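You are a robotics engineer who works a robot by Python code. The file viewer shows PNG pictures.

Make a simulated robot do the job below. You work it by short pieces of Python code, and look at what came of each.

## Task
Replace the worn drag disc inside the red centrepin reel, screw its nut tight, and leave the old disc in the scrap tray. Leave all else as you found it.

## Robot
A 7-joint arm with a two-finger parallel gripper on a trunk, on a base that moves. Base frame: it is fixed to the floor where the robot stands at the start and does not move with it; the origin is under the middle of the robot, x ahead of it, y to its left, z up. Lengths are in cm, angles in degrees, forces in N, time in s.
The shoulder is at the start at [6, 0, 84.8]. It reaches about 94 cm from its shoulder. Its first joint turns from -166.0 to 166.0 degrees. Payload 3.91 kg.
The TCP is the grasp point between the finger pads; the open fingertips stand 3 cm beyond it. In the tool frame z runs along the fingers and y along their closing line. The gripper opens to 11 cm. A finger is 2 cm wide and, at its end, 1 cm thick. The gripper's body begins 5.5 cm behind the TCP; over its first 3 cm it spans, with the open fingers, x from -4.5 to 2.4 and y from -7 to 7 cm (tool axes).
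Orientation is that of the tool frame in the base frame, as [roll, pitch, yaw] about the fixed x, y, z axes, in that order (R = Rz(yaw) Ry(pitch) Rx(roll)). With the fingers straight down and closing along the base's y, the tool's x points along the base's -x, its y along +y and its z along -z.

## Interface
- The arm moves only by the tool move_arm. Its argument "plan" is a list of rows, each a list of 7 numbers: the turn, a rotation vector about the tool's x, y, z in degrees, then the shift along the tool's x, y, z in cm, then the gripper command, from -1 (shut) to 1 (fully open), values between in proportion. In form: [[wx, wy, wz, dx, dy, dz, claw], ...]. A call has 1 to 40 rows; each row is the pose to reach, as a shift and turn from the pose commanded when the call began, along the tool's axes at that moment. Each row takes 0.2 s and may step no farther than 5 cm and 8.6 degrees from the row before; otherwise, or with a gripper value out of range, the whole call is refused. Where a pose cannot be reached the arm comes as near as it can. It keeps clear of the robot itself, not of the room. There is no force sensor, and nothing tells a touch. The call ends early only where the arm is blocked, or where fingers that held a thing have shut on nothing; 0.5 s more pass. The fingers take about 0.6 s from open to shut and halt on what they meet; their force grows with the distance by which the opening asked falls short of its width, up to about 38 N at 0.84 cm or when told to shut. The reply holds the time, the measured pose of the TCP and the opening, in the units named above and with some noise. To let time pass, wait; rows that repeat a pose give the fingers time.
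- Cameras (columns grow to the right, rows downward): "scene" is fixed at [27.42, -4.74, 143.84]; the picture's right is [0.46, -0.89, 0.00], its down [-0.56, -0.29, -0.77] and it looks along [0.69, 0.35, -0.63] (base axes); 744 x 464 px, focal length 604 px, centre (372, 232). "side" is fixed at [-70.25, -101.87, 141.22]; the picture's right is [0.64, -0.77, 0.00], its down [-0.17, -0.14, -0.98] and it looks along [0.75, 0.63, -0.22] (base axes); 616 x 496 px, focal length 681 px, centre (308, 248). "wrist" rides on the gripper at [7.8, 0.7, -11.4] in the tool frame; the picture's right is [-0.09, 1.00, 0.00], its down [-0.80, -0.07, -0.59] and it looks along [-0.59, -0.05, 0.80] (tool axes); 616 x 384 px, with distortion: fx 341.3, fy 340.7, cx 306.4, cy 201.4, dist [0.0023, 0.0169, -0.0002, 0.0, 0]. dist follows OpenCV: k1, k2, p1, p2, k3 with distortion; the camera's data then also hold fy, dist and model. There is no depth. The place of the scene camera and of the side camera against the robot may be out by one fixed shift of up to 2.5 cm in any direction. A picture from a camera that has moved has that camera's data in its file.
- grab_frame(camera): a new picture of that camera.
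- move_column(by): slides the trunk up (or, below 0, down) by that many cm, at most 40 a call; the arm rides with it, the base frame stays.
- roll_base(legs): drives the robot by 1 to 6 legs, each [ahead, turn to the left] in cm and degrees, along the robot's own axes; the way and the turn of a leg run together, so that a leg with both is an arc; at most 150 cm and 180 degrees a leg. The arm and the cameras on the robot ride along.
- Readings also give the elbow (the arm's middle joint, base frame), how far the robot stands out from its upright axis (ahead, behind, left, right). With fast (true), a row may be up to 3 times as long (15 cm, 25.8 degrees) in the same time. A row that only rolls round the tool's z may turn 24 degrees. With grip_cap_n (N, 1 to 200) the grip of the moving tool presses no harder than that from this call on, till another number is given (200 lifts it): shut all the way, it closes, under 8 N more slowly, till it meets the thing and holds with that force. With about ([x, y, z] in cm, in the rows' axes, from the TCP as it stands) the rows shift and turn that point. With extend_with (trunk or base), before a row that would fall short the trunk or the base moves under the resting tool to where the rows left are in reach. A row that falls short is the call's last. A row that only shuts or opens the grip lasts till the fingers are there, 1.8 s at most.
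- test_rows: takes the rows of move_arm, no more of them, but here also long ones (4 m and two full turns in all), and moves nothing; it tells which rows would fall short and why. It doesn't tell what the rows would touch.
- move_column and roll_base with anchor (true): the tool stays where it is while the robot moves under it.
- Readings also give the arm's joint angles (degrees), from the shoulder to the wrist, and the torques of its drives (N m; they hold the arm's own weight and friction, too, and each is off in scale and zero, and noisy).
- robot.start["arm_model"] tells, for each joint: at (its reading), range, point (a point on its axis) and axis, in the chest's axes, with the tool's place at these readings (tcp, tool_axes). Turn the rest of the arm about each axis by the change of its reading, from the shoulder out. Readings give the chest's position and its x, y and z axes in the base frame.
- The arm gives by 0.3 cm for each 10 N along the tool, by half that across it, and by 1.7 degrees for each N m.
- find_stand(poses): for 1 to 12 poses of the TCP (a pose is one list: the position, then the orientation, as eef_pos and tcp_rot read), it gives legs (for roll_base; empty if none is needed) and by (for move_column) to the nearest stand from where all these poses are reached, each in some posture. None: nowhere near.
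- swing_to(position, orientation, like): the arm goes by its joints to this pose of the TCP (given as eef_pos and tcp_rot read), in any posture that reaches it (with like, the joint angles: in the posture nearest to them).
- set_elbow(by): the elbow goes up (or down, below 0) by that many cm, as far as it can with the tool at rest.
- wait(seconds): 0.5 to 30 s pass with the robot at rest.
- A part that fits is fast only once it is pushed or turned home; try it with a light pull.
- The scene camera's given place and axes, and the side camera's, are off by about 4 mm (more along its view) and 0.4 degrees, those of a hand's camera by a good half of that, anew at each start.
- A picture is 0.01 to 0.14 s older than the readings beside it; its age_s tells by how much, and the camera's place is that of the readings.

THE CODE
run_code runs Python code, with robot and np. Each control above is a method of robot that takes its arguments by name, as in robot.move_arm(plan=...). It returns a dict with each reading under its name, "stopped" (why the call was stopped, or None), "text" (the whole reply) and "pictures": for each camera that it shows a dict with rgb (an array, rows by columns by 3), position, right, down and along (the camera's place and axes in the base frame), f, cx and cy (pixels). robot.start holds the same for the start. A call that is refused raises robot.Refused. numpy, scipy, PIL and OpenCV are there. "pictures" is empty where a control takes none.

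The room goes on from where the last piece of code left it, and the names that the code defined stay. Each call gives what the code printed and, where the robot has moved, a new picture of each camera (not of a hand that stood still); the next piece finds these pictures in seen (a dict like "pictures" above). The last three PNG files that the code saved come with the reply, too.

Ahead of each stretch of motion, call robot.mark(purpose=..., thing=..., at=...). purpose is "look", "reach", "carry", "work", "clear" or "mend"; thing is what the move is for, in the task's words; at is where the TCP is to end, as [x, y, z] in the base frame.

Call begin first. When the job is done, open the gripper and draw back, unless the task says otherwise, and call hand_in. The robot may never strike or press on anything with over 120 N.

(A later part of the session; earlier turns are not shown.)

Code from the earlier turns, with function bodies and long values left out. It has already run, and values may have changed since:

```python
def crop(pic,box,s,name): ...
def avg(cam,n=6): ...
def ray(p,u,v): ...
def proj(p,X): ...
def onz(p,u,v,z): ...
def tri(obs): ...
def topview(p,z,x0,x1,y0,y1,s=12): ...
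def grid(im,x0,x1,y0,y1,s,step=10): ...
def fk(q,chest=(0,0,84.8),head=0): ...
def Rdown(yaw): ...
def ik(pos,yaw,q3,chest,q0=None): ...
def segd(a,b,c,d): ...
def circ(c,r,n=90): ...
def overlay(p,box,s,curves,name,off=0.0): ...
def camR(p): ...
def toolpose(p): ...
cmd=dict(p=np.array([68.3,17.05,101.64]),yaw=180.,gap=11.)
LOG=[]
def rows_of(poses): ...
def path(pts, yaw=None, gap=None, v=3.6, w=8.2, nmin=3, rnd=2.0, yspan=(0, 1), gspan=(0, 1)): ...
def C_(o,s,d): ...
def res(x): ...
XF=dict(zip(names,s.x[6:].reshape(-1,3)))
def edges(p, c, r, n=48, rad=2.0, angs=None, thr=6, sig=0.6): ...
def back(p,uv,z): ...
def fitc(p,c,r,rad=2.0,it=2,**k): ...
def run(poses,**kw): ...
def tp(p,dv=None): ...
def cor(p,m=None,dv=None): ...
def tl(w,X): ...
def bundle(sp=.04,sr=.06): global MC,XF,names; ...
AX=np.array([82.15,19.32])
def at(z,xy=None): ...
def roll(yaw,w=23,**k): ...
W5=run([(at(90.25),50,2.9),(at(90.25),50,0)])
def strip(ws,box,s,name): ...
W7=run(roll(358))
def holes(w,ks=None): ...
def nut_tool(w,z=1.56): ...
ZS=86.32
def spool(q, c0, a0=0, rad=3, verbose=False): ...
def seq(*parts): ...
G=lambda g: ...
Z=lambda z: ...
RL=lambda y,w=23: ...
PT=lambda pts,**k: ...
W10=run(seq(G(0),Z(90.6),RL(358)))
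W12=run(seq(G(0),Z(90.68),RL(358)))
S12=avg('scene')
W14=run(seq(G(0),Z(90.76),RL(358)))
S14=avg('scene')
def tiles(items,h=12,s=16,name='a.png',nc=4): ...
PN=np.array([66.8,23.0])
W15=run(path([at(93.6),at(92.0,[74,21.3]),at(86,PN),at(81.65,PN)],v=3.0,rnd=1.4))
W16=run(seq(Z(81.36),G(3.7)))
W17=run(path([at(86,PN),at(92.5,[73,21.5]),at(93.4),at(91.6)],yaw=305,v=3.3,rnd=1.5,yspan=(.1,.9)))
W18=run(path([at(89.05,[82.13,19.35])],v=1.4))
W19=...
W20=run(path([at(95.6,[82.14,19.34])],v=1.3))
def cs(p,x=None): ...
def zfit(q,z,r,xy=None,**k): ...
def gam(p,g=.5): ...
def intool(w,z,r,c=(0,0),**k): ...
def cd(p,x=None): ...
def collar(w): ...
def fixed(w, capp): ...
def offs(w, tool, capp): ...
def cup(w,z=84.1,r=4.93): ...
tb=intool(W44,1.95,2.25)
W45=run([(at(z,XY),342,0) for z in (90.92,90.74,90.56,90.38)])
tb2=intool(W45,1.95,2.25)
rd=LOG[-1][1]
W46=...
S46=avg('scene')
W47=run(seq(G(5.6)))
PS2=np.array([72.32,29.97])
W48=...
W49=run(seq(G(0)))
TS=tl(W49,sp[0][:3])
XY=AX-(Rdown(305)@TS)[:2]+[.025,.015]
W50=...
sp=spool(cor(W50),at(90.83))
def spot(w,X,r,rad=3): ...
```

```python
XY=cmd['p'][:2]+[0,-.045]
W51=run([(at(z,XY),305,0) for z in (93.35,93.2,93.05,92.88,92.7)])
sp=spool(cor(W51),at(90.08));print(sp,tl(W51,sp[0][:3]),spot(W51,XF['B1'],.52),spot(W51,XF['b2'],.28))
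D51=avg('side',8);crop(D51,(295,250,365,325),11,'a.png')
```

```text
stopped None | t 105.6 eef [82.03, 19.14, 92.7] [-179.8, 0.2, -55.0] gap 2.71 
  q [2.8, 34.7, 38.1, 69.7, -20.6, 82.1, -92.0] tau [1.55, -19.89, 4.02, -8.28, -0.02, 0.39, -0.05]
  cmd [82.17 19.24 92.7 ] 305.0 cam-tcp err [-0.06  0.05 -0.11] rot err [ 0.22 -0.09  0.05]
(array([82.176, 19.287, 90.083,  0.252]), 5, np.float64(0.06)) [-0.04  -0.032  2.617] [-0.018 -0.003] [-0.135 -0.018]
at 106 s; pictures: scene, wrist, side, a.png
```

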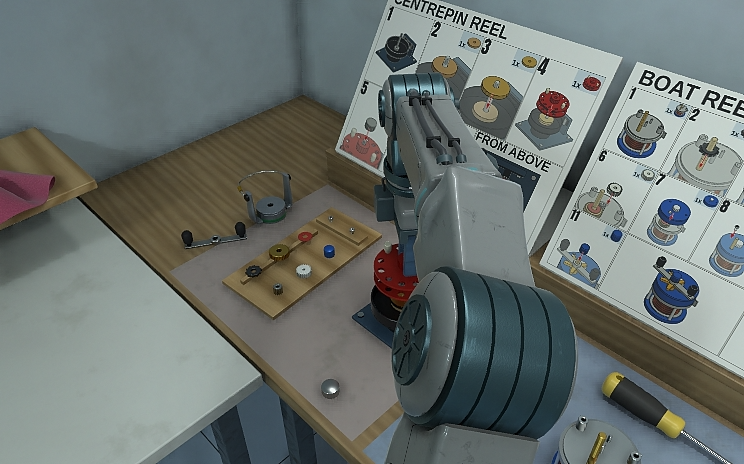

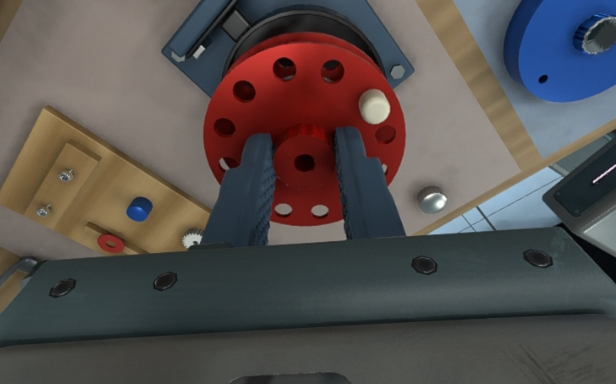

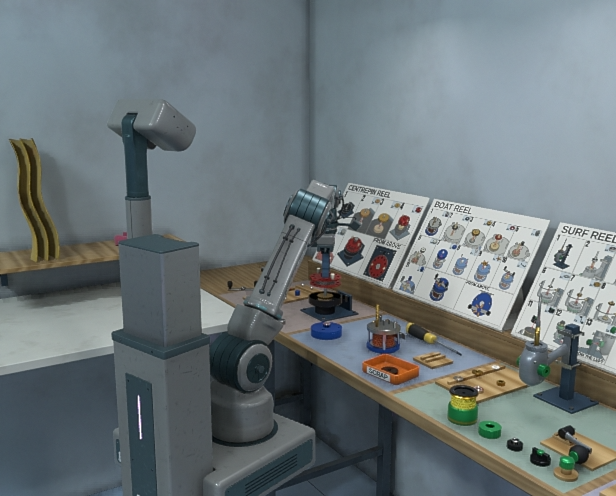

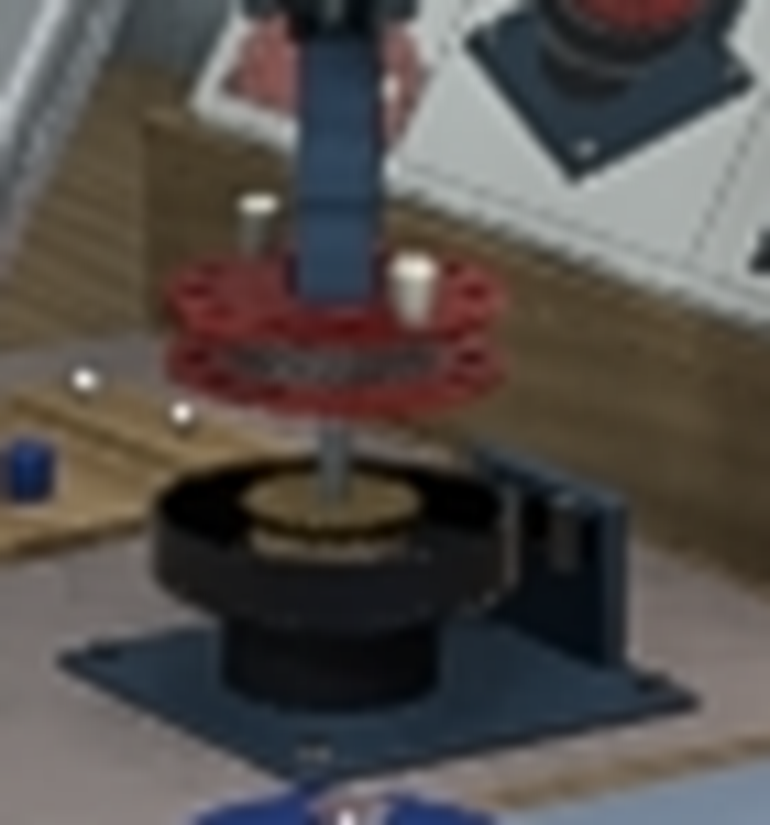

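```python
XY=np.array([82.17,19.26])
W52=run(path([at(88.92,XY)],v=.7))
sp=spool(cor(W52),at(86.32));print(sp,tl(W52,sp[0][:3]),spot(W52,XF['B1'],.52),spot(W52,XF['b2'],.28))
strip([W19,W52],(190,10,430,240),3.2,'b.png')
```

```text
stopped None | t 107.4 eef [82.03, 19.29, 89.04] [-179.9, 0.2, -55.1] gap 2.71 
  q [3.0, 35.8, 37.4, 74.1, -21.3, 77.0, -91.2] tau [0.9, -18.61, 3.83, -8.66, 0.04, 0.08, -0.13]
  cmd [82.17 19.26 88.92] 305.0 cam-tcp err [-0.08  0.11  0.11] rot err [ 0.18  0.01 -0.06]
(array([82.173, 19.316, 86.295,  0.21 ]), 4, np.float64(0.06)) [-0.044 -0.035  2.625] [-0.027 -0.027] [-0.1   -0.022]
at 107 s; pictures: scene, wrist, side, b.png
```

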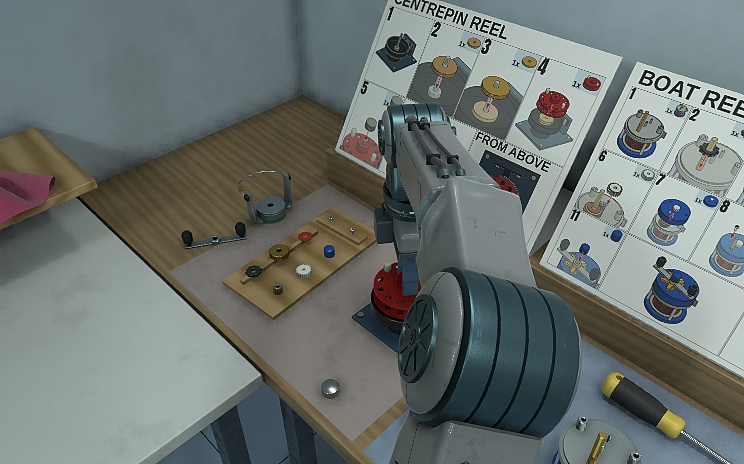

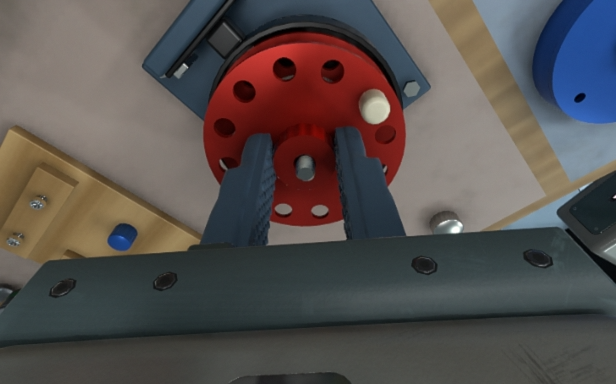

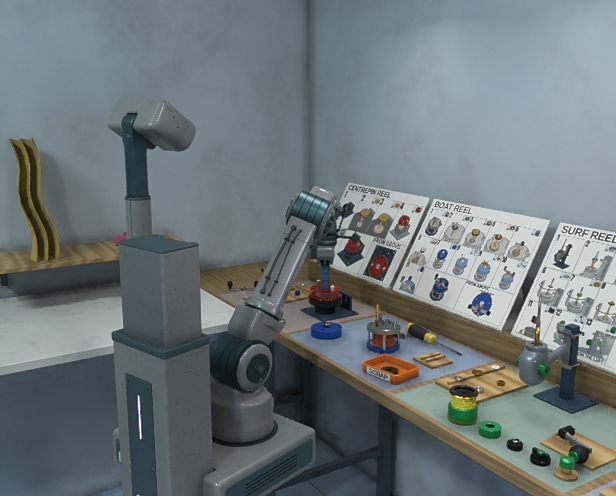

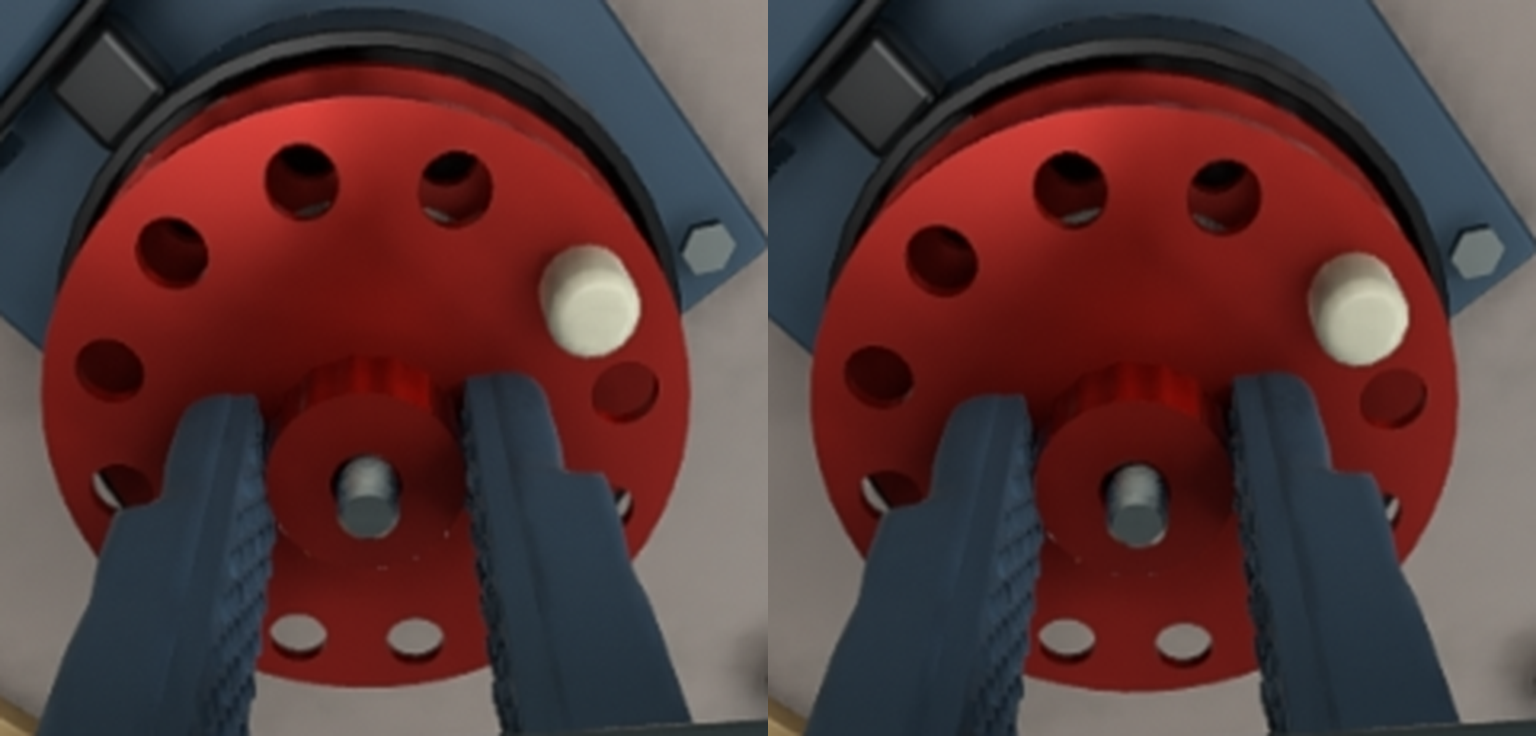

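```python
print('nut when let go',intool(W16,1.56,1.2,rad=2,angs=np.arange(0,360,6)))
W53=run(seq(G(3.7)));print(spool(cor(W53),at(86.32)))
robot.mark(purpose='reach',thing='nut of the red centrepin reel',at=at(81.33,PN).tolist())
W54=run(path([at(92.8,XY),at(92,[74,21.3]),at(86,PN),at(81.9,PN)],yaw=358,v=3,rnd=1.6,yspan=(.14,.88))+[(at(81.5,PN),358,3.7),(at(81.33,PN),358,3.7)])
print(intool(W54,1.56,1.2,rad=2.5,angs=np.arange(0,360,6)))
S54=avg('scene');crop(S54,(295,340,365,410),12,'a.png');strip([W15,W54],(250,100,360,210),7,'b.png')
```

```text
nut when let go (array([ 0.089, -0.016,  1.56 ]), np.float64(1.174), np.float64(0.0115))
stopped None | t 107.9 eef [82.04, 19.3, 89.02] [-180.0, 0.1, -55.2] gap 3.74 
  q [3.0, 35.8, 37.4, 74.0, -21.3, 77.0, -91.1] tau [0.67, -19.26, 4.08, -8.19, 0.08, 0.04, -0.12]
  cmd [82.17 19.26 88.92] 305.0 cam-tcp err [-0.07  0.12  0.09] rot err [ 0.17  0.04 -0.05]
(array([82.156, 19.307, 86.309,  0.219]), 5, np.float64(0.04))
stopped None | t 111.0 eef [66.49, 23.23, 81.44] [-179.8, 0.0, -2.3] gap 3.74 
  q [11.2, 25.6, 52.6, 109.3, -24.1, 56.8, -125.6] tau [0.45, -12.57, 3.81, -7.36, -0.02, -0.07, -0.06]
  cmd [66.8  23.   81.33] 358.0 cam-tcp err [-0.33  0.18  0.07] rot err [ 0.09  0.09 -0.17]
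(array([0.129, 0.07 , 1.56 ]), np.float64(1.135), np.float64(0.0108))
at 111 s; pictures: scene, wrist, side, a.png, b.png
```

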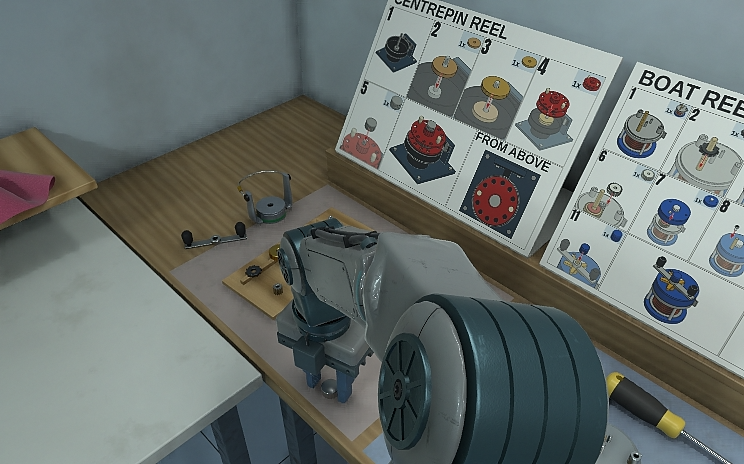

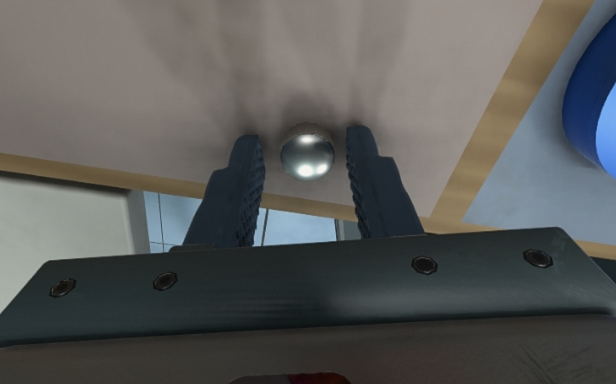

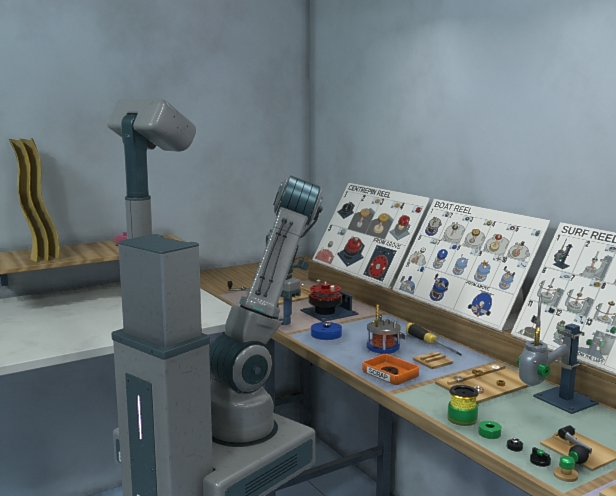

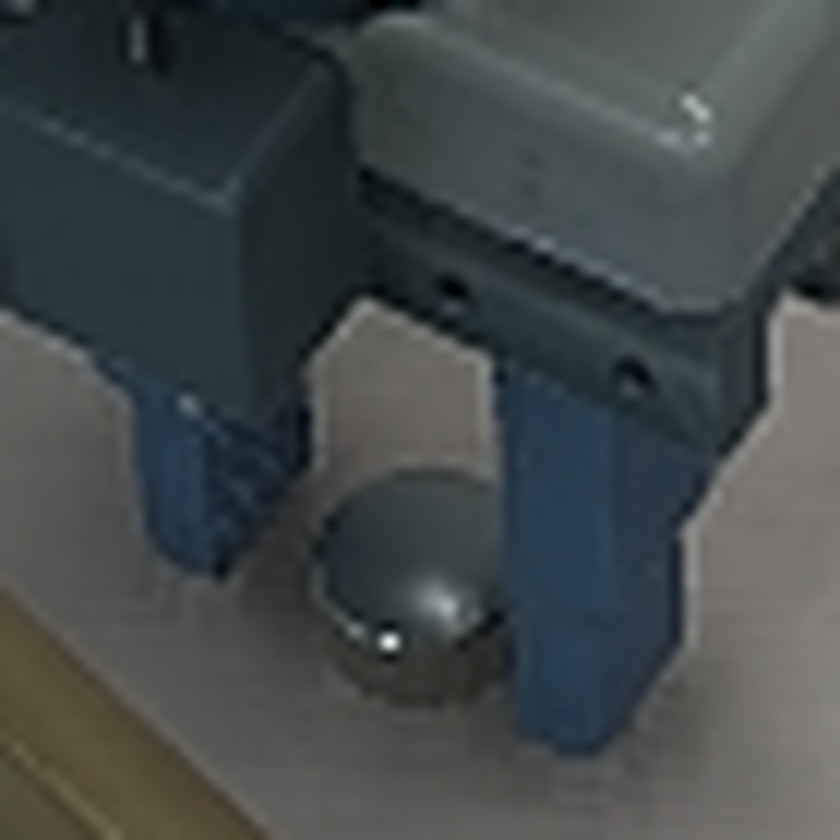

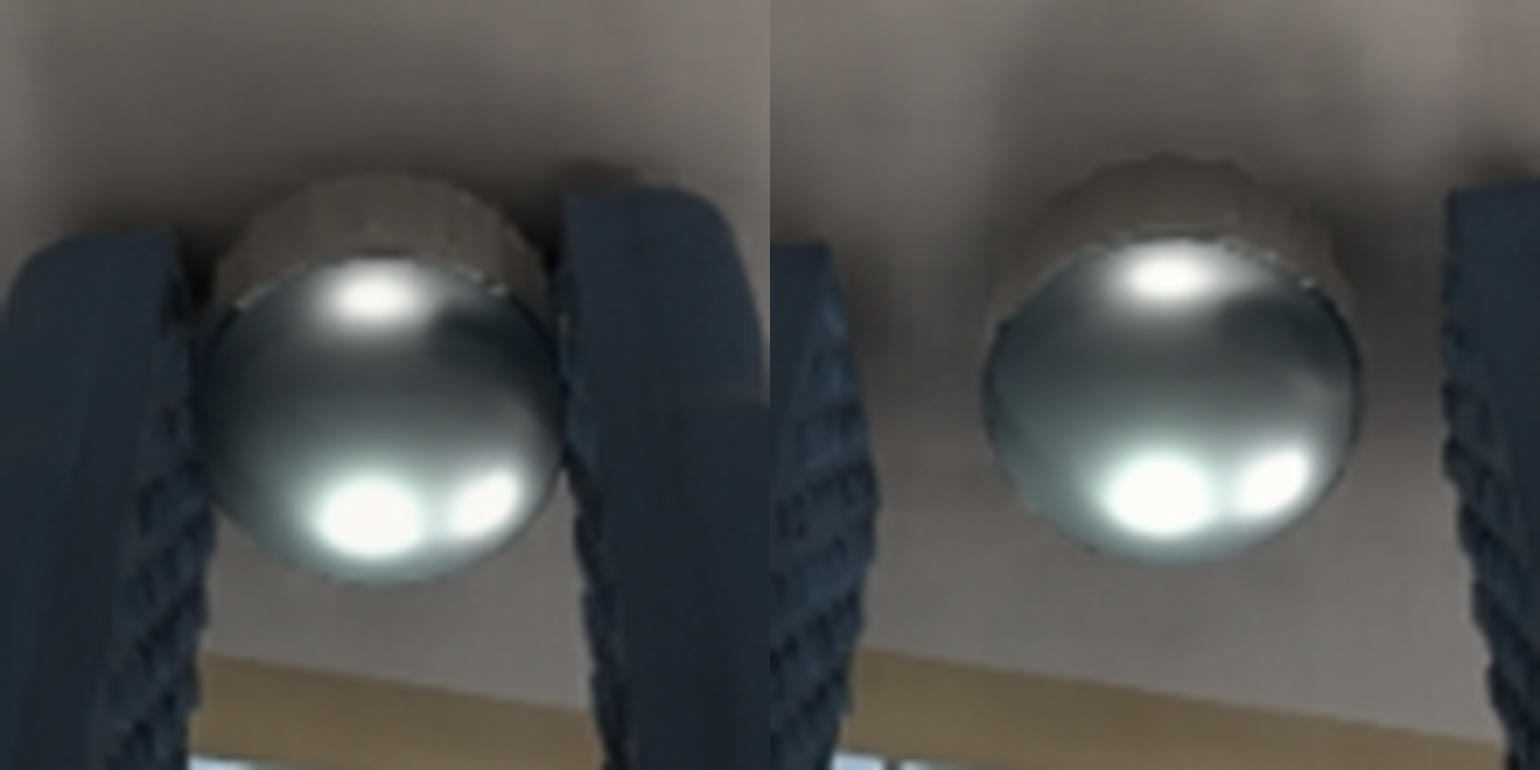

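```python
p=np.array([66.86,22.97,81.27])
W55=run([(p,358,3.1),(p,358,0)])
print(nut_tool(W55),intool(W55,1.56,1.2,rad=2,angs=np.r_[np.arange(-45,46,4),np.arange(130,231,4)]),intool(W15,1.56,1.2,rad=2,angs=np.r_[np.arange(-45,46,4),np.arange(130,231,4)]))
strip([W15,W55],(250,100,360,210),7,'b.png')
```

```text
stopped None | t 112.0 eef [66.6, 23.12, 81.25] [-179.8, 0.0, -2.3] gap 2.29 
  q [11.2, 25.7, 52.5, 109.4, -24.2, 56.7, -125.6] tau [0.8, -13.58, 4.25, -7.77, 0.07, 0.01, -0.1]
  cmd [66.86 22.97 81.27] 358.0 cam-tcp err [-0.27  0.05  0.01] rot err [ 0.13  0.09 -0.16]
(array([-0.629, -0.05 ,  1.56 ]), np.float64(1.734), np.float64(0.011)) (array([-0.022, -0.081,  1.56 ]), np.float64(1.141), np.float64(0.0127)) (array([ 0.008, -0.063,  1.56 ]), np.float64(1.14), np.float64(0.0108))
at 112 s; pictures: scene, wrist, side, b.png
```

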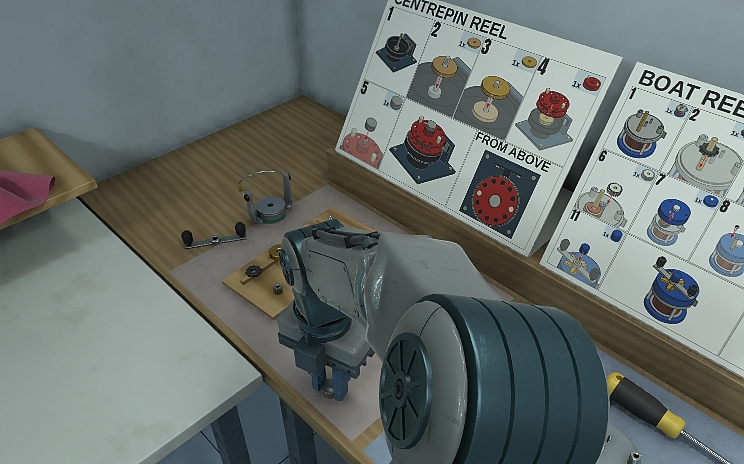

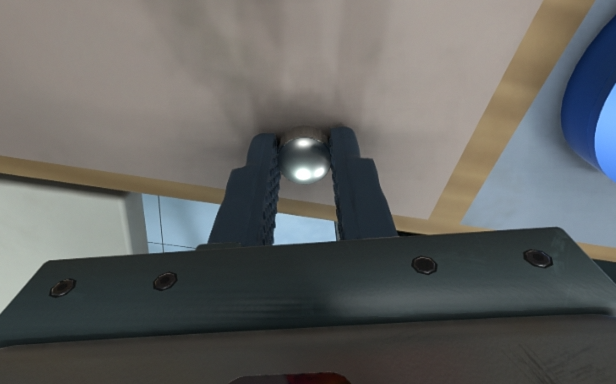

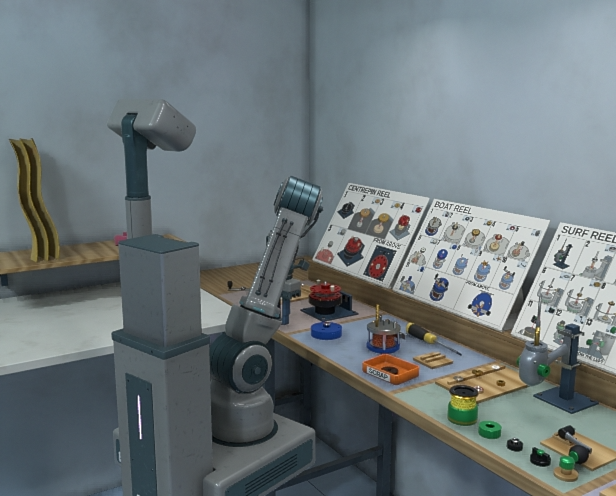

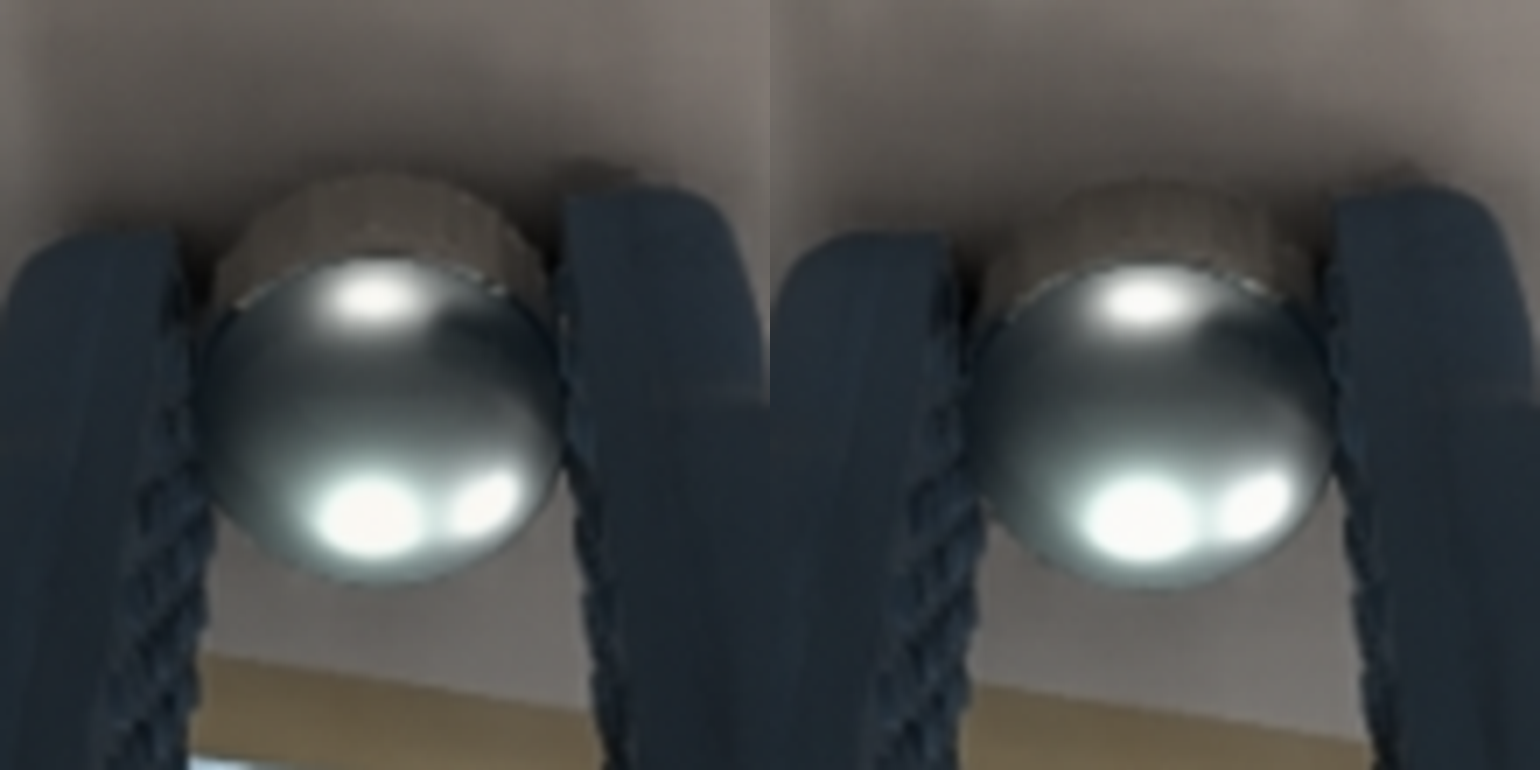

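```python
robot.mark(purpose='carry',thing='nut of the red centrepin reel',at=at(90.3).tolist())
XY=np.array([82.16,19.315])
W56=run(path([at(86.5,cmd['p']),at(92.6,[73.5,21.4]),at(93.2,XY),at(91.95,XY)],v=2.9,rnd=1.8)+[(at(z,XY),358,0) for z in (91.65,91.45,91.33)])
sp=spool(cor(W56),at(ZS));nt=nut_tool(W56);print(sp,nt,offs(W56,nt[0],sp[0][:3]))
print('when it came off',offs(W14,nut_tool(W14)[0],spool(cor(W14),at(ZS))[0][:3]))
S56=avg('scene');strip([S14,S56],(370,240,445,310),10,'a.png');strip([W14,W56],(240,80,370,210),5.9,'b.png')
```

```text
stopped None | t 115.1 eef [82.06, 19.29, 91.34] [-179.8, 0.0, -2.3] gap 2.29 
  q [8.2, 38.2, 48.8, 71.2, -27.9, 82.4, -140.1] tau [0.65, -19.14, 5.03, -7.79, 0.04, -0.07, -0.08]
  cmd [82.16 19.32 91.33] 358.0 cam-tcp err [-0.1   0.03  0.03] rot err [ 0.08  0.04 -0.21]
(array([82.202, 19.404, 86.342,  0.294]), 5, np.float64(0.04)) (array([ 0.018, -0.064,  1.56 ]), np.float64(1.193), np.float64(0.007)) [-0.0217774  -0.02566718]
when it came off [0.0268535  0.05718723]
at 115 s; pictures: scene, wrist, side, a.png, b.png
```

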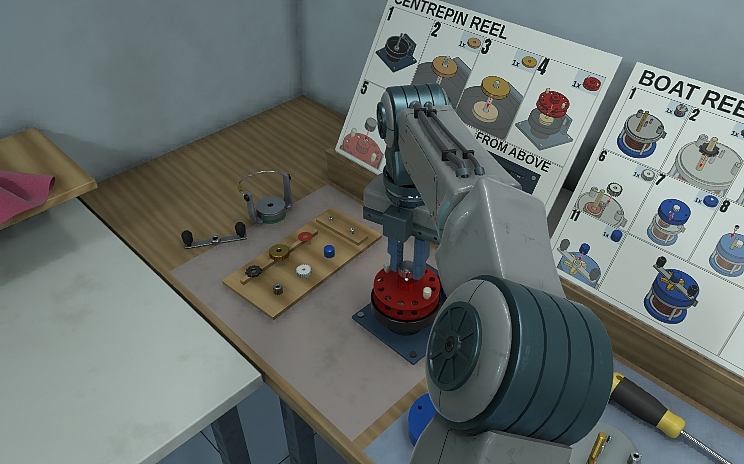

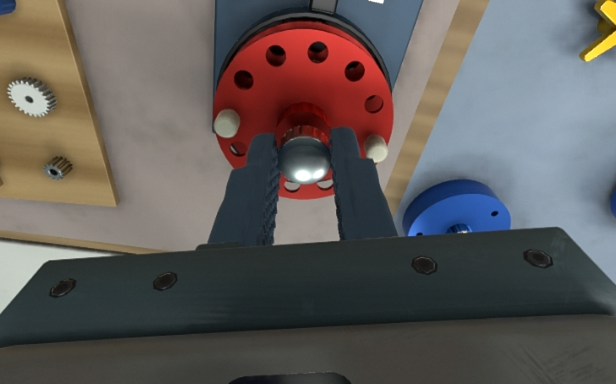

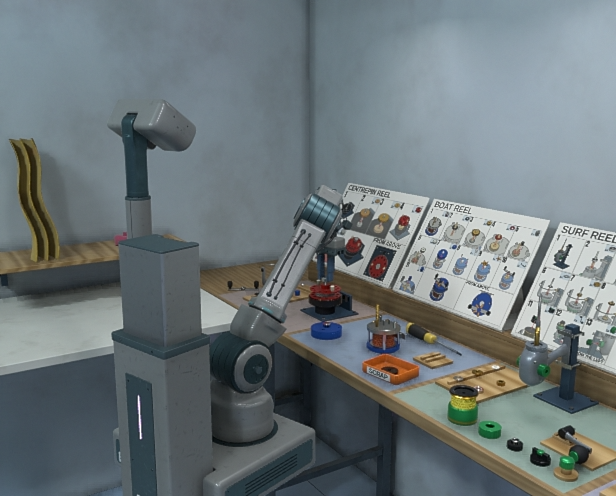

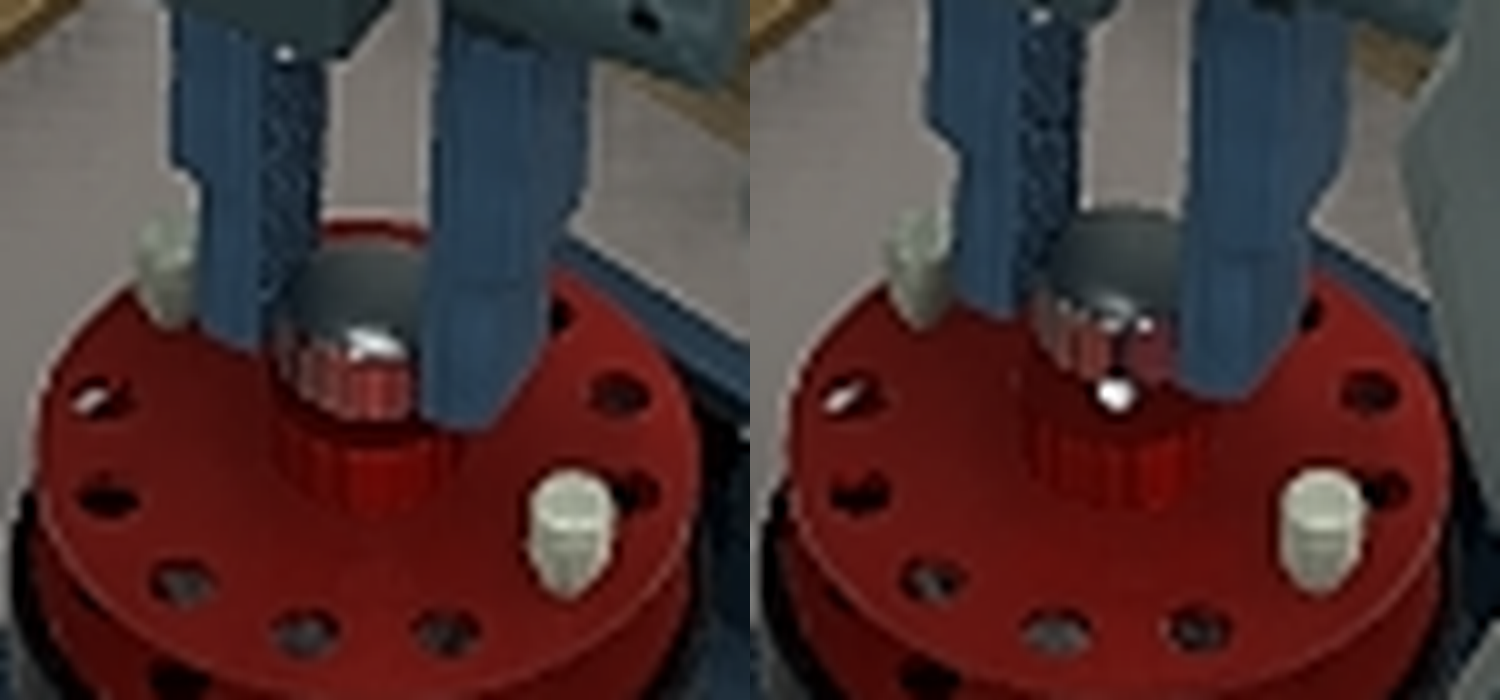

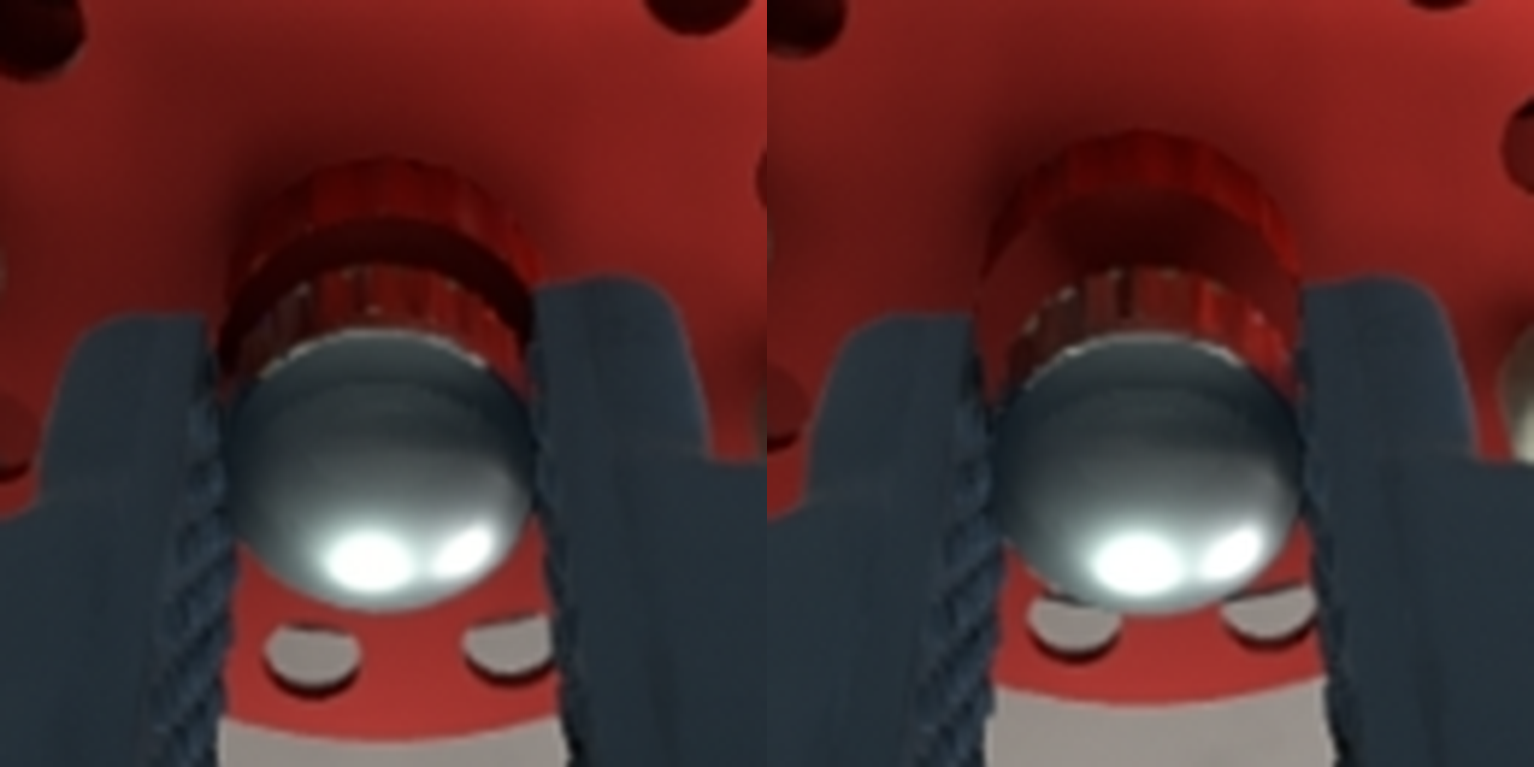

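```python
XY=np.array([82.16,19.325])
W57=run([(at(z,XY),358,0) for z in (91.15,90.95,90.72,90.5,90.3)])
def state(w):
    sp=spool(cor(w),at(ZS));nt=nut_tool(w);zt=w['cmd']['p'][2]-(sp[0][2]-86.35)
    print('spool',sp,'nut',nt,'true tcp z %.3f'%zt)
for w in (W5,W7,W10,W12,W14,W57): state(w)
S57=avg('scene');strip([S12,S57],(370,240,445,310),10,'a.png');strip([W12,W57],(240,80,370,210),5.9,'b.png')
```

```text
stopped None | t 116.2 eef [81.99, 19.36, 90.53] [-179.9, -0.2, -2.2] gap 2.3 
  q [8.5, 38.2, 48.7, 72.4, -28.0, 81.0, -139.8] tau [0.67, -16.06, 3.69, -5.09, 0.25, 0.68, -0.06]
  cmd [82.16 19.32 90.3 ] 358.0 cam-tcp err [-0.2   0.11  0.31] rot err [ 0.14 -0.16 -0.15]
spool (array([8.2178e+01, 1.9415e+01, 8.6348e+01, 2.5000e-02]), 6, np.float64(0.05)) nut (array([ 0.082, -0.032,  1.56 ]), np.float64(1.203), np.float64(0.006)) true tcp z 90.252
spool (array([82.25 , 19.352, 86.285,  0.32 ]), 5, np.float64(0.05)) nut (array([ 0.091, -0.048,  1.56 ]), np.float64(1.194), np.float64(0.01)) true tcp z 90.315
spool (array([82.174, 19.357, 86.576,  0.335]), 5, np.float64(0.05)) nut (array([ 0.002, -0.041,  1.56 ]), np.float64(1.2), np.float64(0.006)) true tcp z 90.374
spool (array([82.147, 19.353, 86.546,  0.242]), 5, np.float64(0.04)) nut (array([-0.011, -0.045,  1.56 ]), np.float64(1.2), np.float64(0.007)) true tcp z 90.484
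spool (array([82.176, 19.315, 86.372, -0.095]), 5, np.float64(0.03)) nut (array([ 0.051, -0.054,  1.56 ]), np.float64(1.189), np.float64(0.007)) true tcp z 90.738
spool (array([82.199, 19.362, 86.063,  0.288]), 5, np.float64(0.08)) nut (array([ 0.029, -0.054,  1.56 ]), np.float64(1.193), np.float64(0.006)) true tcp z 90.587
at 116 s; pictures: scene, wrist, side, a.png, b.png
```

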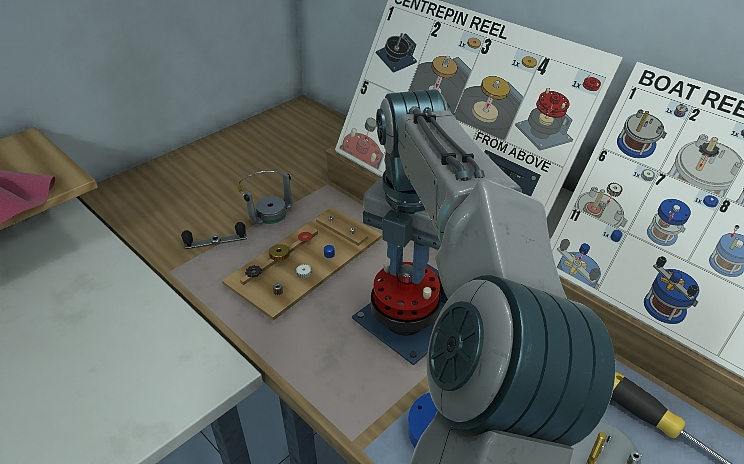

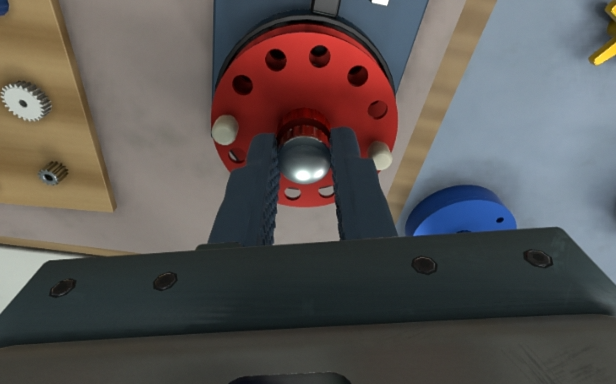

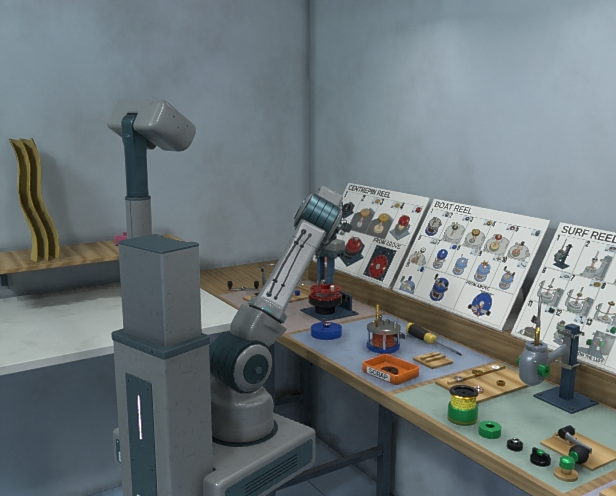

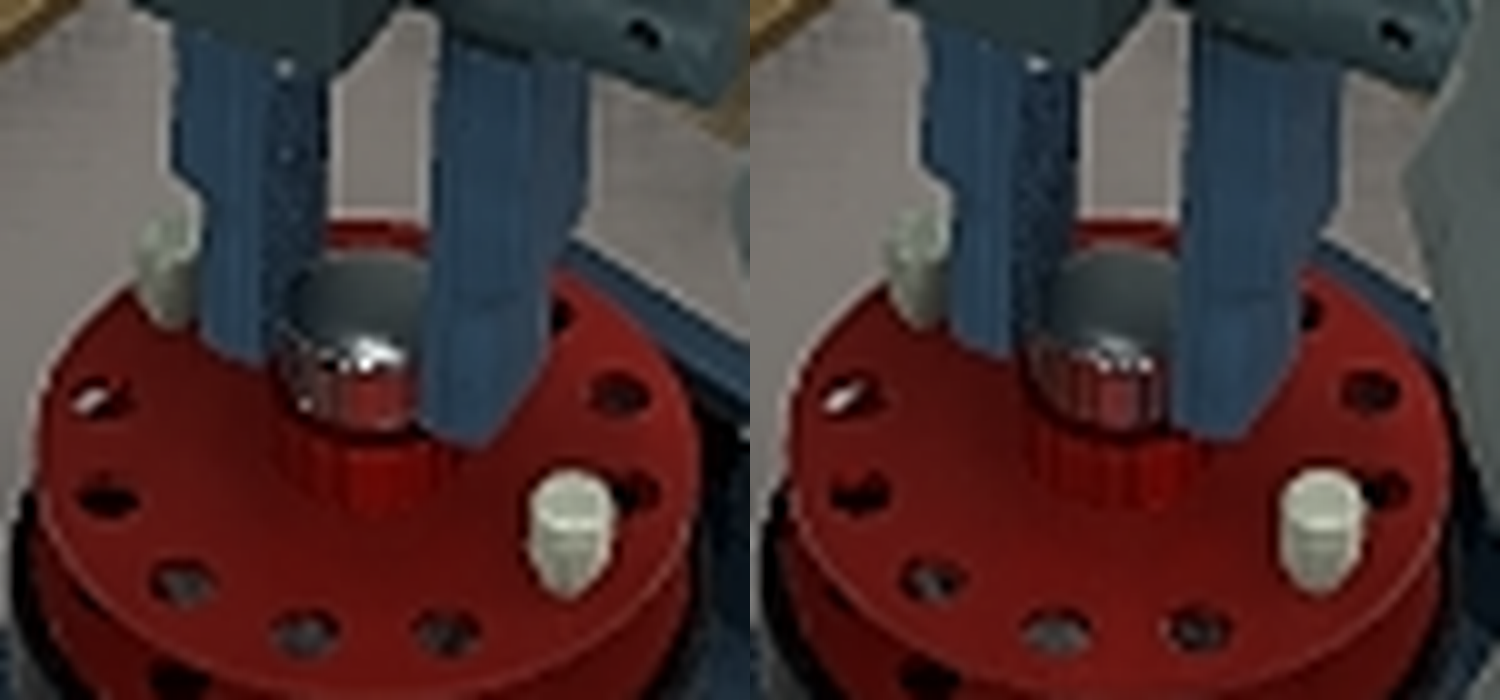

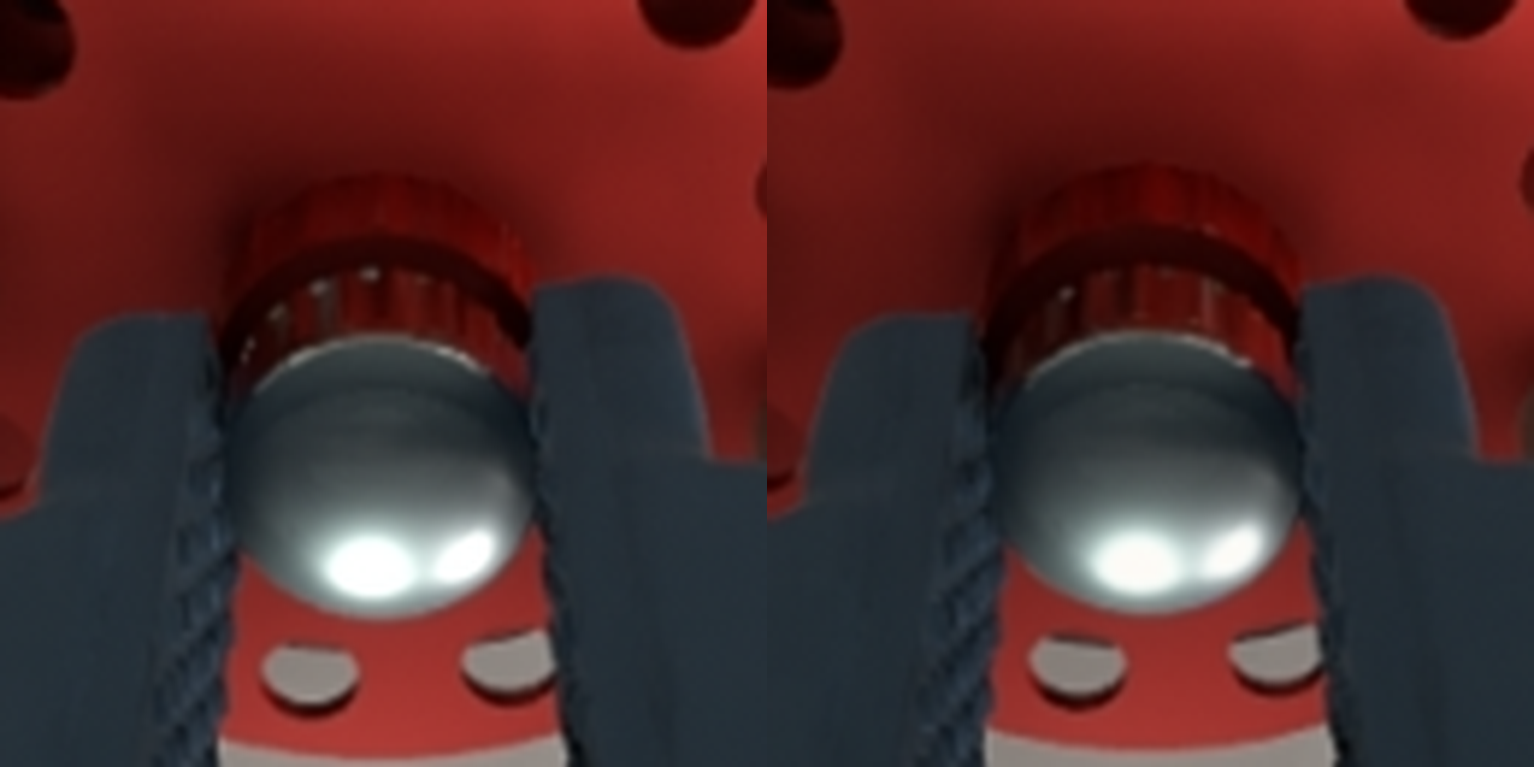

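```python
robot.mark(purpose='work',thing='nut of the red centrepin reel',at=at(90.25).tolist())
W58=run(roll(50,w=20));state(W58)
strip([W5,W58],(240,80,370,210),5.9,'b.png')
```

```text
stopped None | t 120.2 eef [82.0, 19.47, 90.5] [180.0, -0.2, 50.0] gap 2.29 
  q [-28.2, 31.4, -13.8, 72.4, 7.5, 76.8, 144.6] tau [1.16, -17.36, -0.82, -6.75, -0.12, 0.49, -0.06]
  cmd [82.16 19.32 90.3 ] 50.0 cam-tcp err [-0.08  0.04  0.25] rot err [ 0.15 -0.15  0.  ]
spool (array([8.2169e+01, 1.9352e+01, 8.6143e+01, 7.7000e-02]), 6, np.float64(0.06)) nut (array([ 0.02, -0.03,  1.56]), np.float64(1.203), np.float64(0.008)) true tcp z 90.507
at 120 s; pictures: scene, wrist, side, b.png
```

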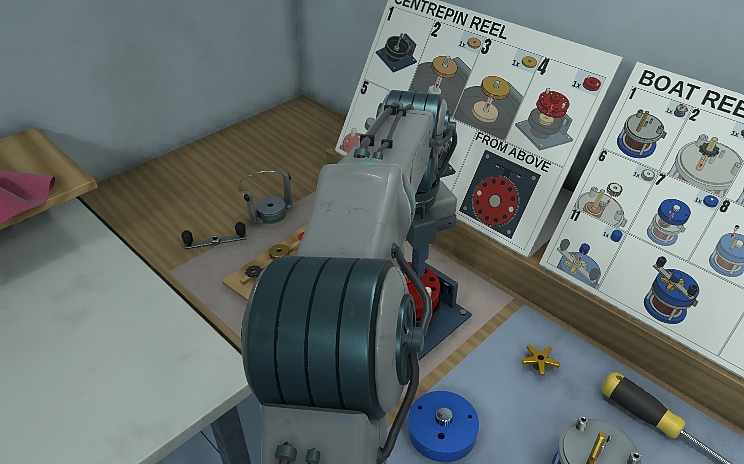

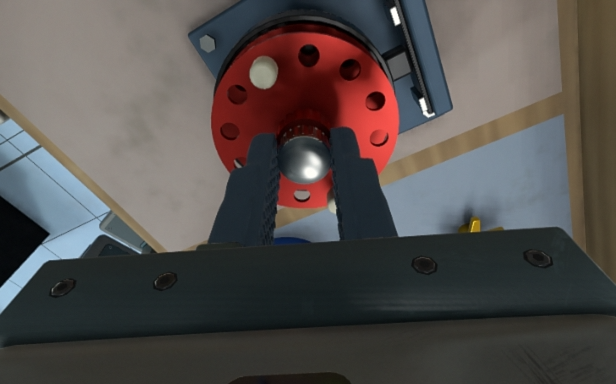

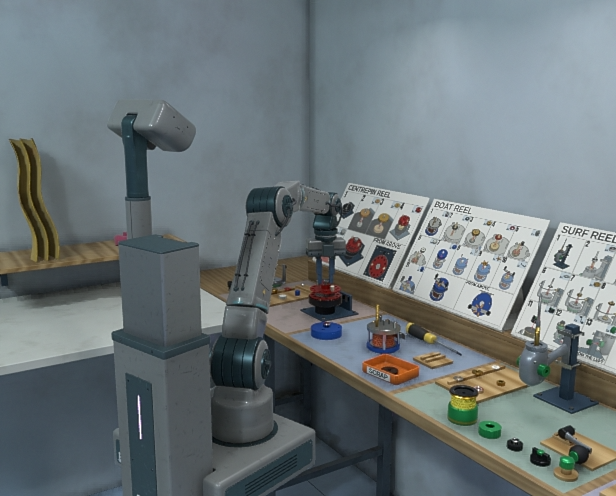

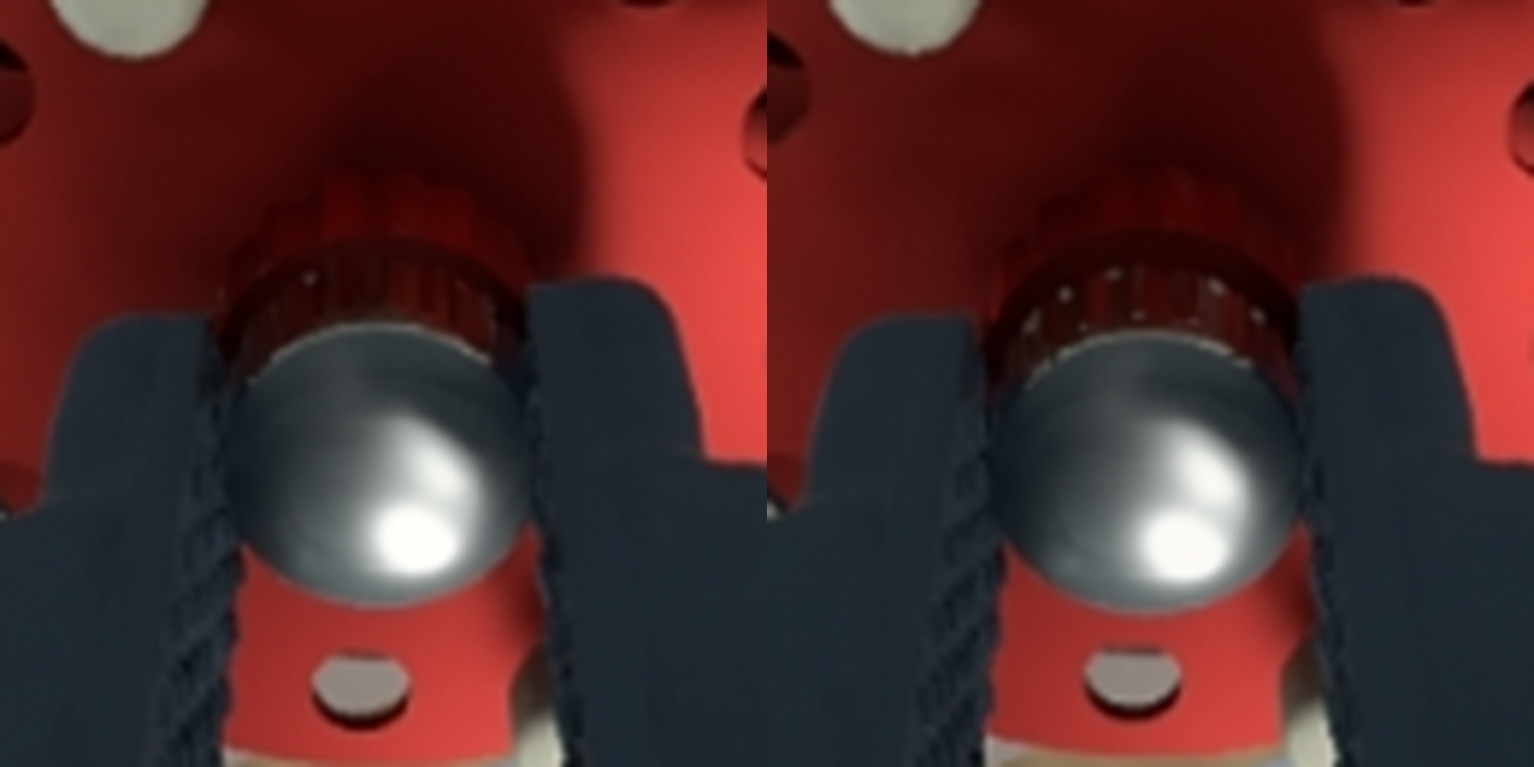

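```python
W59=run(seq(Z(90.4),G(3.1),RL(358)));state(W59)
S59=avg('scene')
W60=run(seq(G(0),Z(90.3),RL(50)));state(W60)
strip([S57,S59],(370,240,445,310),10,'a.png');strip([W58,W60],(240,80,370,210),5.9,'b.png')
```

```text
stopped None | t 124.4 eef [81.88, 19.27, 90.39] [-180.0, -0.1, -1.8] gap 3.04 
  q [8.0, 38.0, 47.9, 72.5, -27.7, 80.8, -140.5] tau [1.05, -19.65, 5.1, -8.03, 0.13, -0.09, -0.07]
  cmd [82.16 19.32 90.4 ] 358.0 cam-tcp err [-0.2  -0.01 -0.02] rot err [-0.01 -0.13  0.22]
spool (array([82.225, 19.392, 86.353, -0.13 ]), 5, np.float64(0.02)) nut (array([-0.009, -0.079,  1.56 ]), np.float64(1.204), np.float64(0.006)) true tcp z 90.397
stopped None | t 128.6 eef [81.94, 19.39, 90.38] [-179.8, -0.2, 50.0] gap 2.28 
  q [-28.9, 31.7, -15.2, 72.5, 8.3, 76.8, 144.0] tau [1.79, -19.58, -1.36, -8.82, -0.26, -0.26, -0.06]
  cmd [82.16 19.32 90.3 ] 50.0 cam-tcp err [-0.24  0.09  0.01] rot err [ 0.04 -0.02  0.08]
spool (array([8.2197e+01, 1.9381e+01, 8.6334e+01, 7.1000e-02]), 6, np.float64(0.09)) nut (array([-0.011, -0.043,  1.56 ]), np.float64(1.209), np.float64(0.005)) true tcp z 90.316
at 129 s; pictures: scene, wrist, side, a.png, b.png
```

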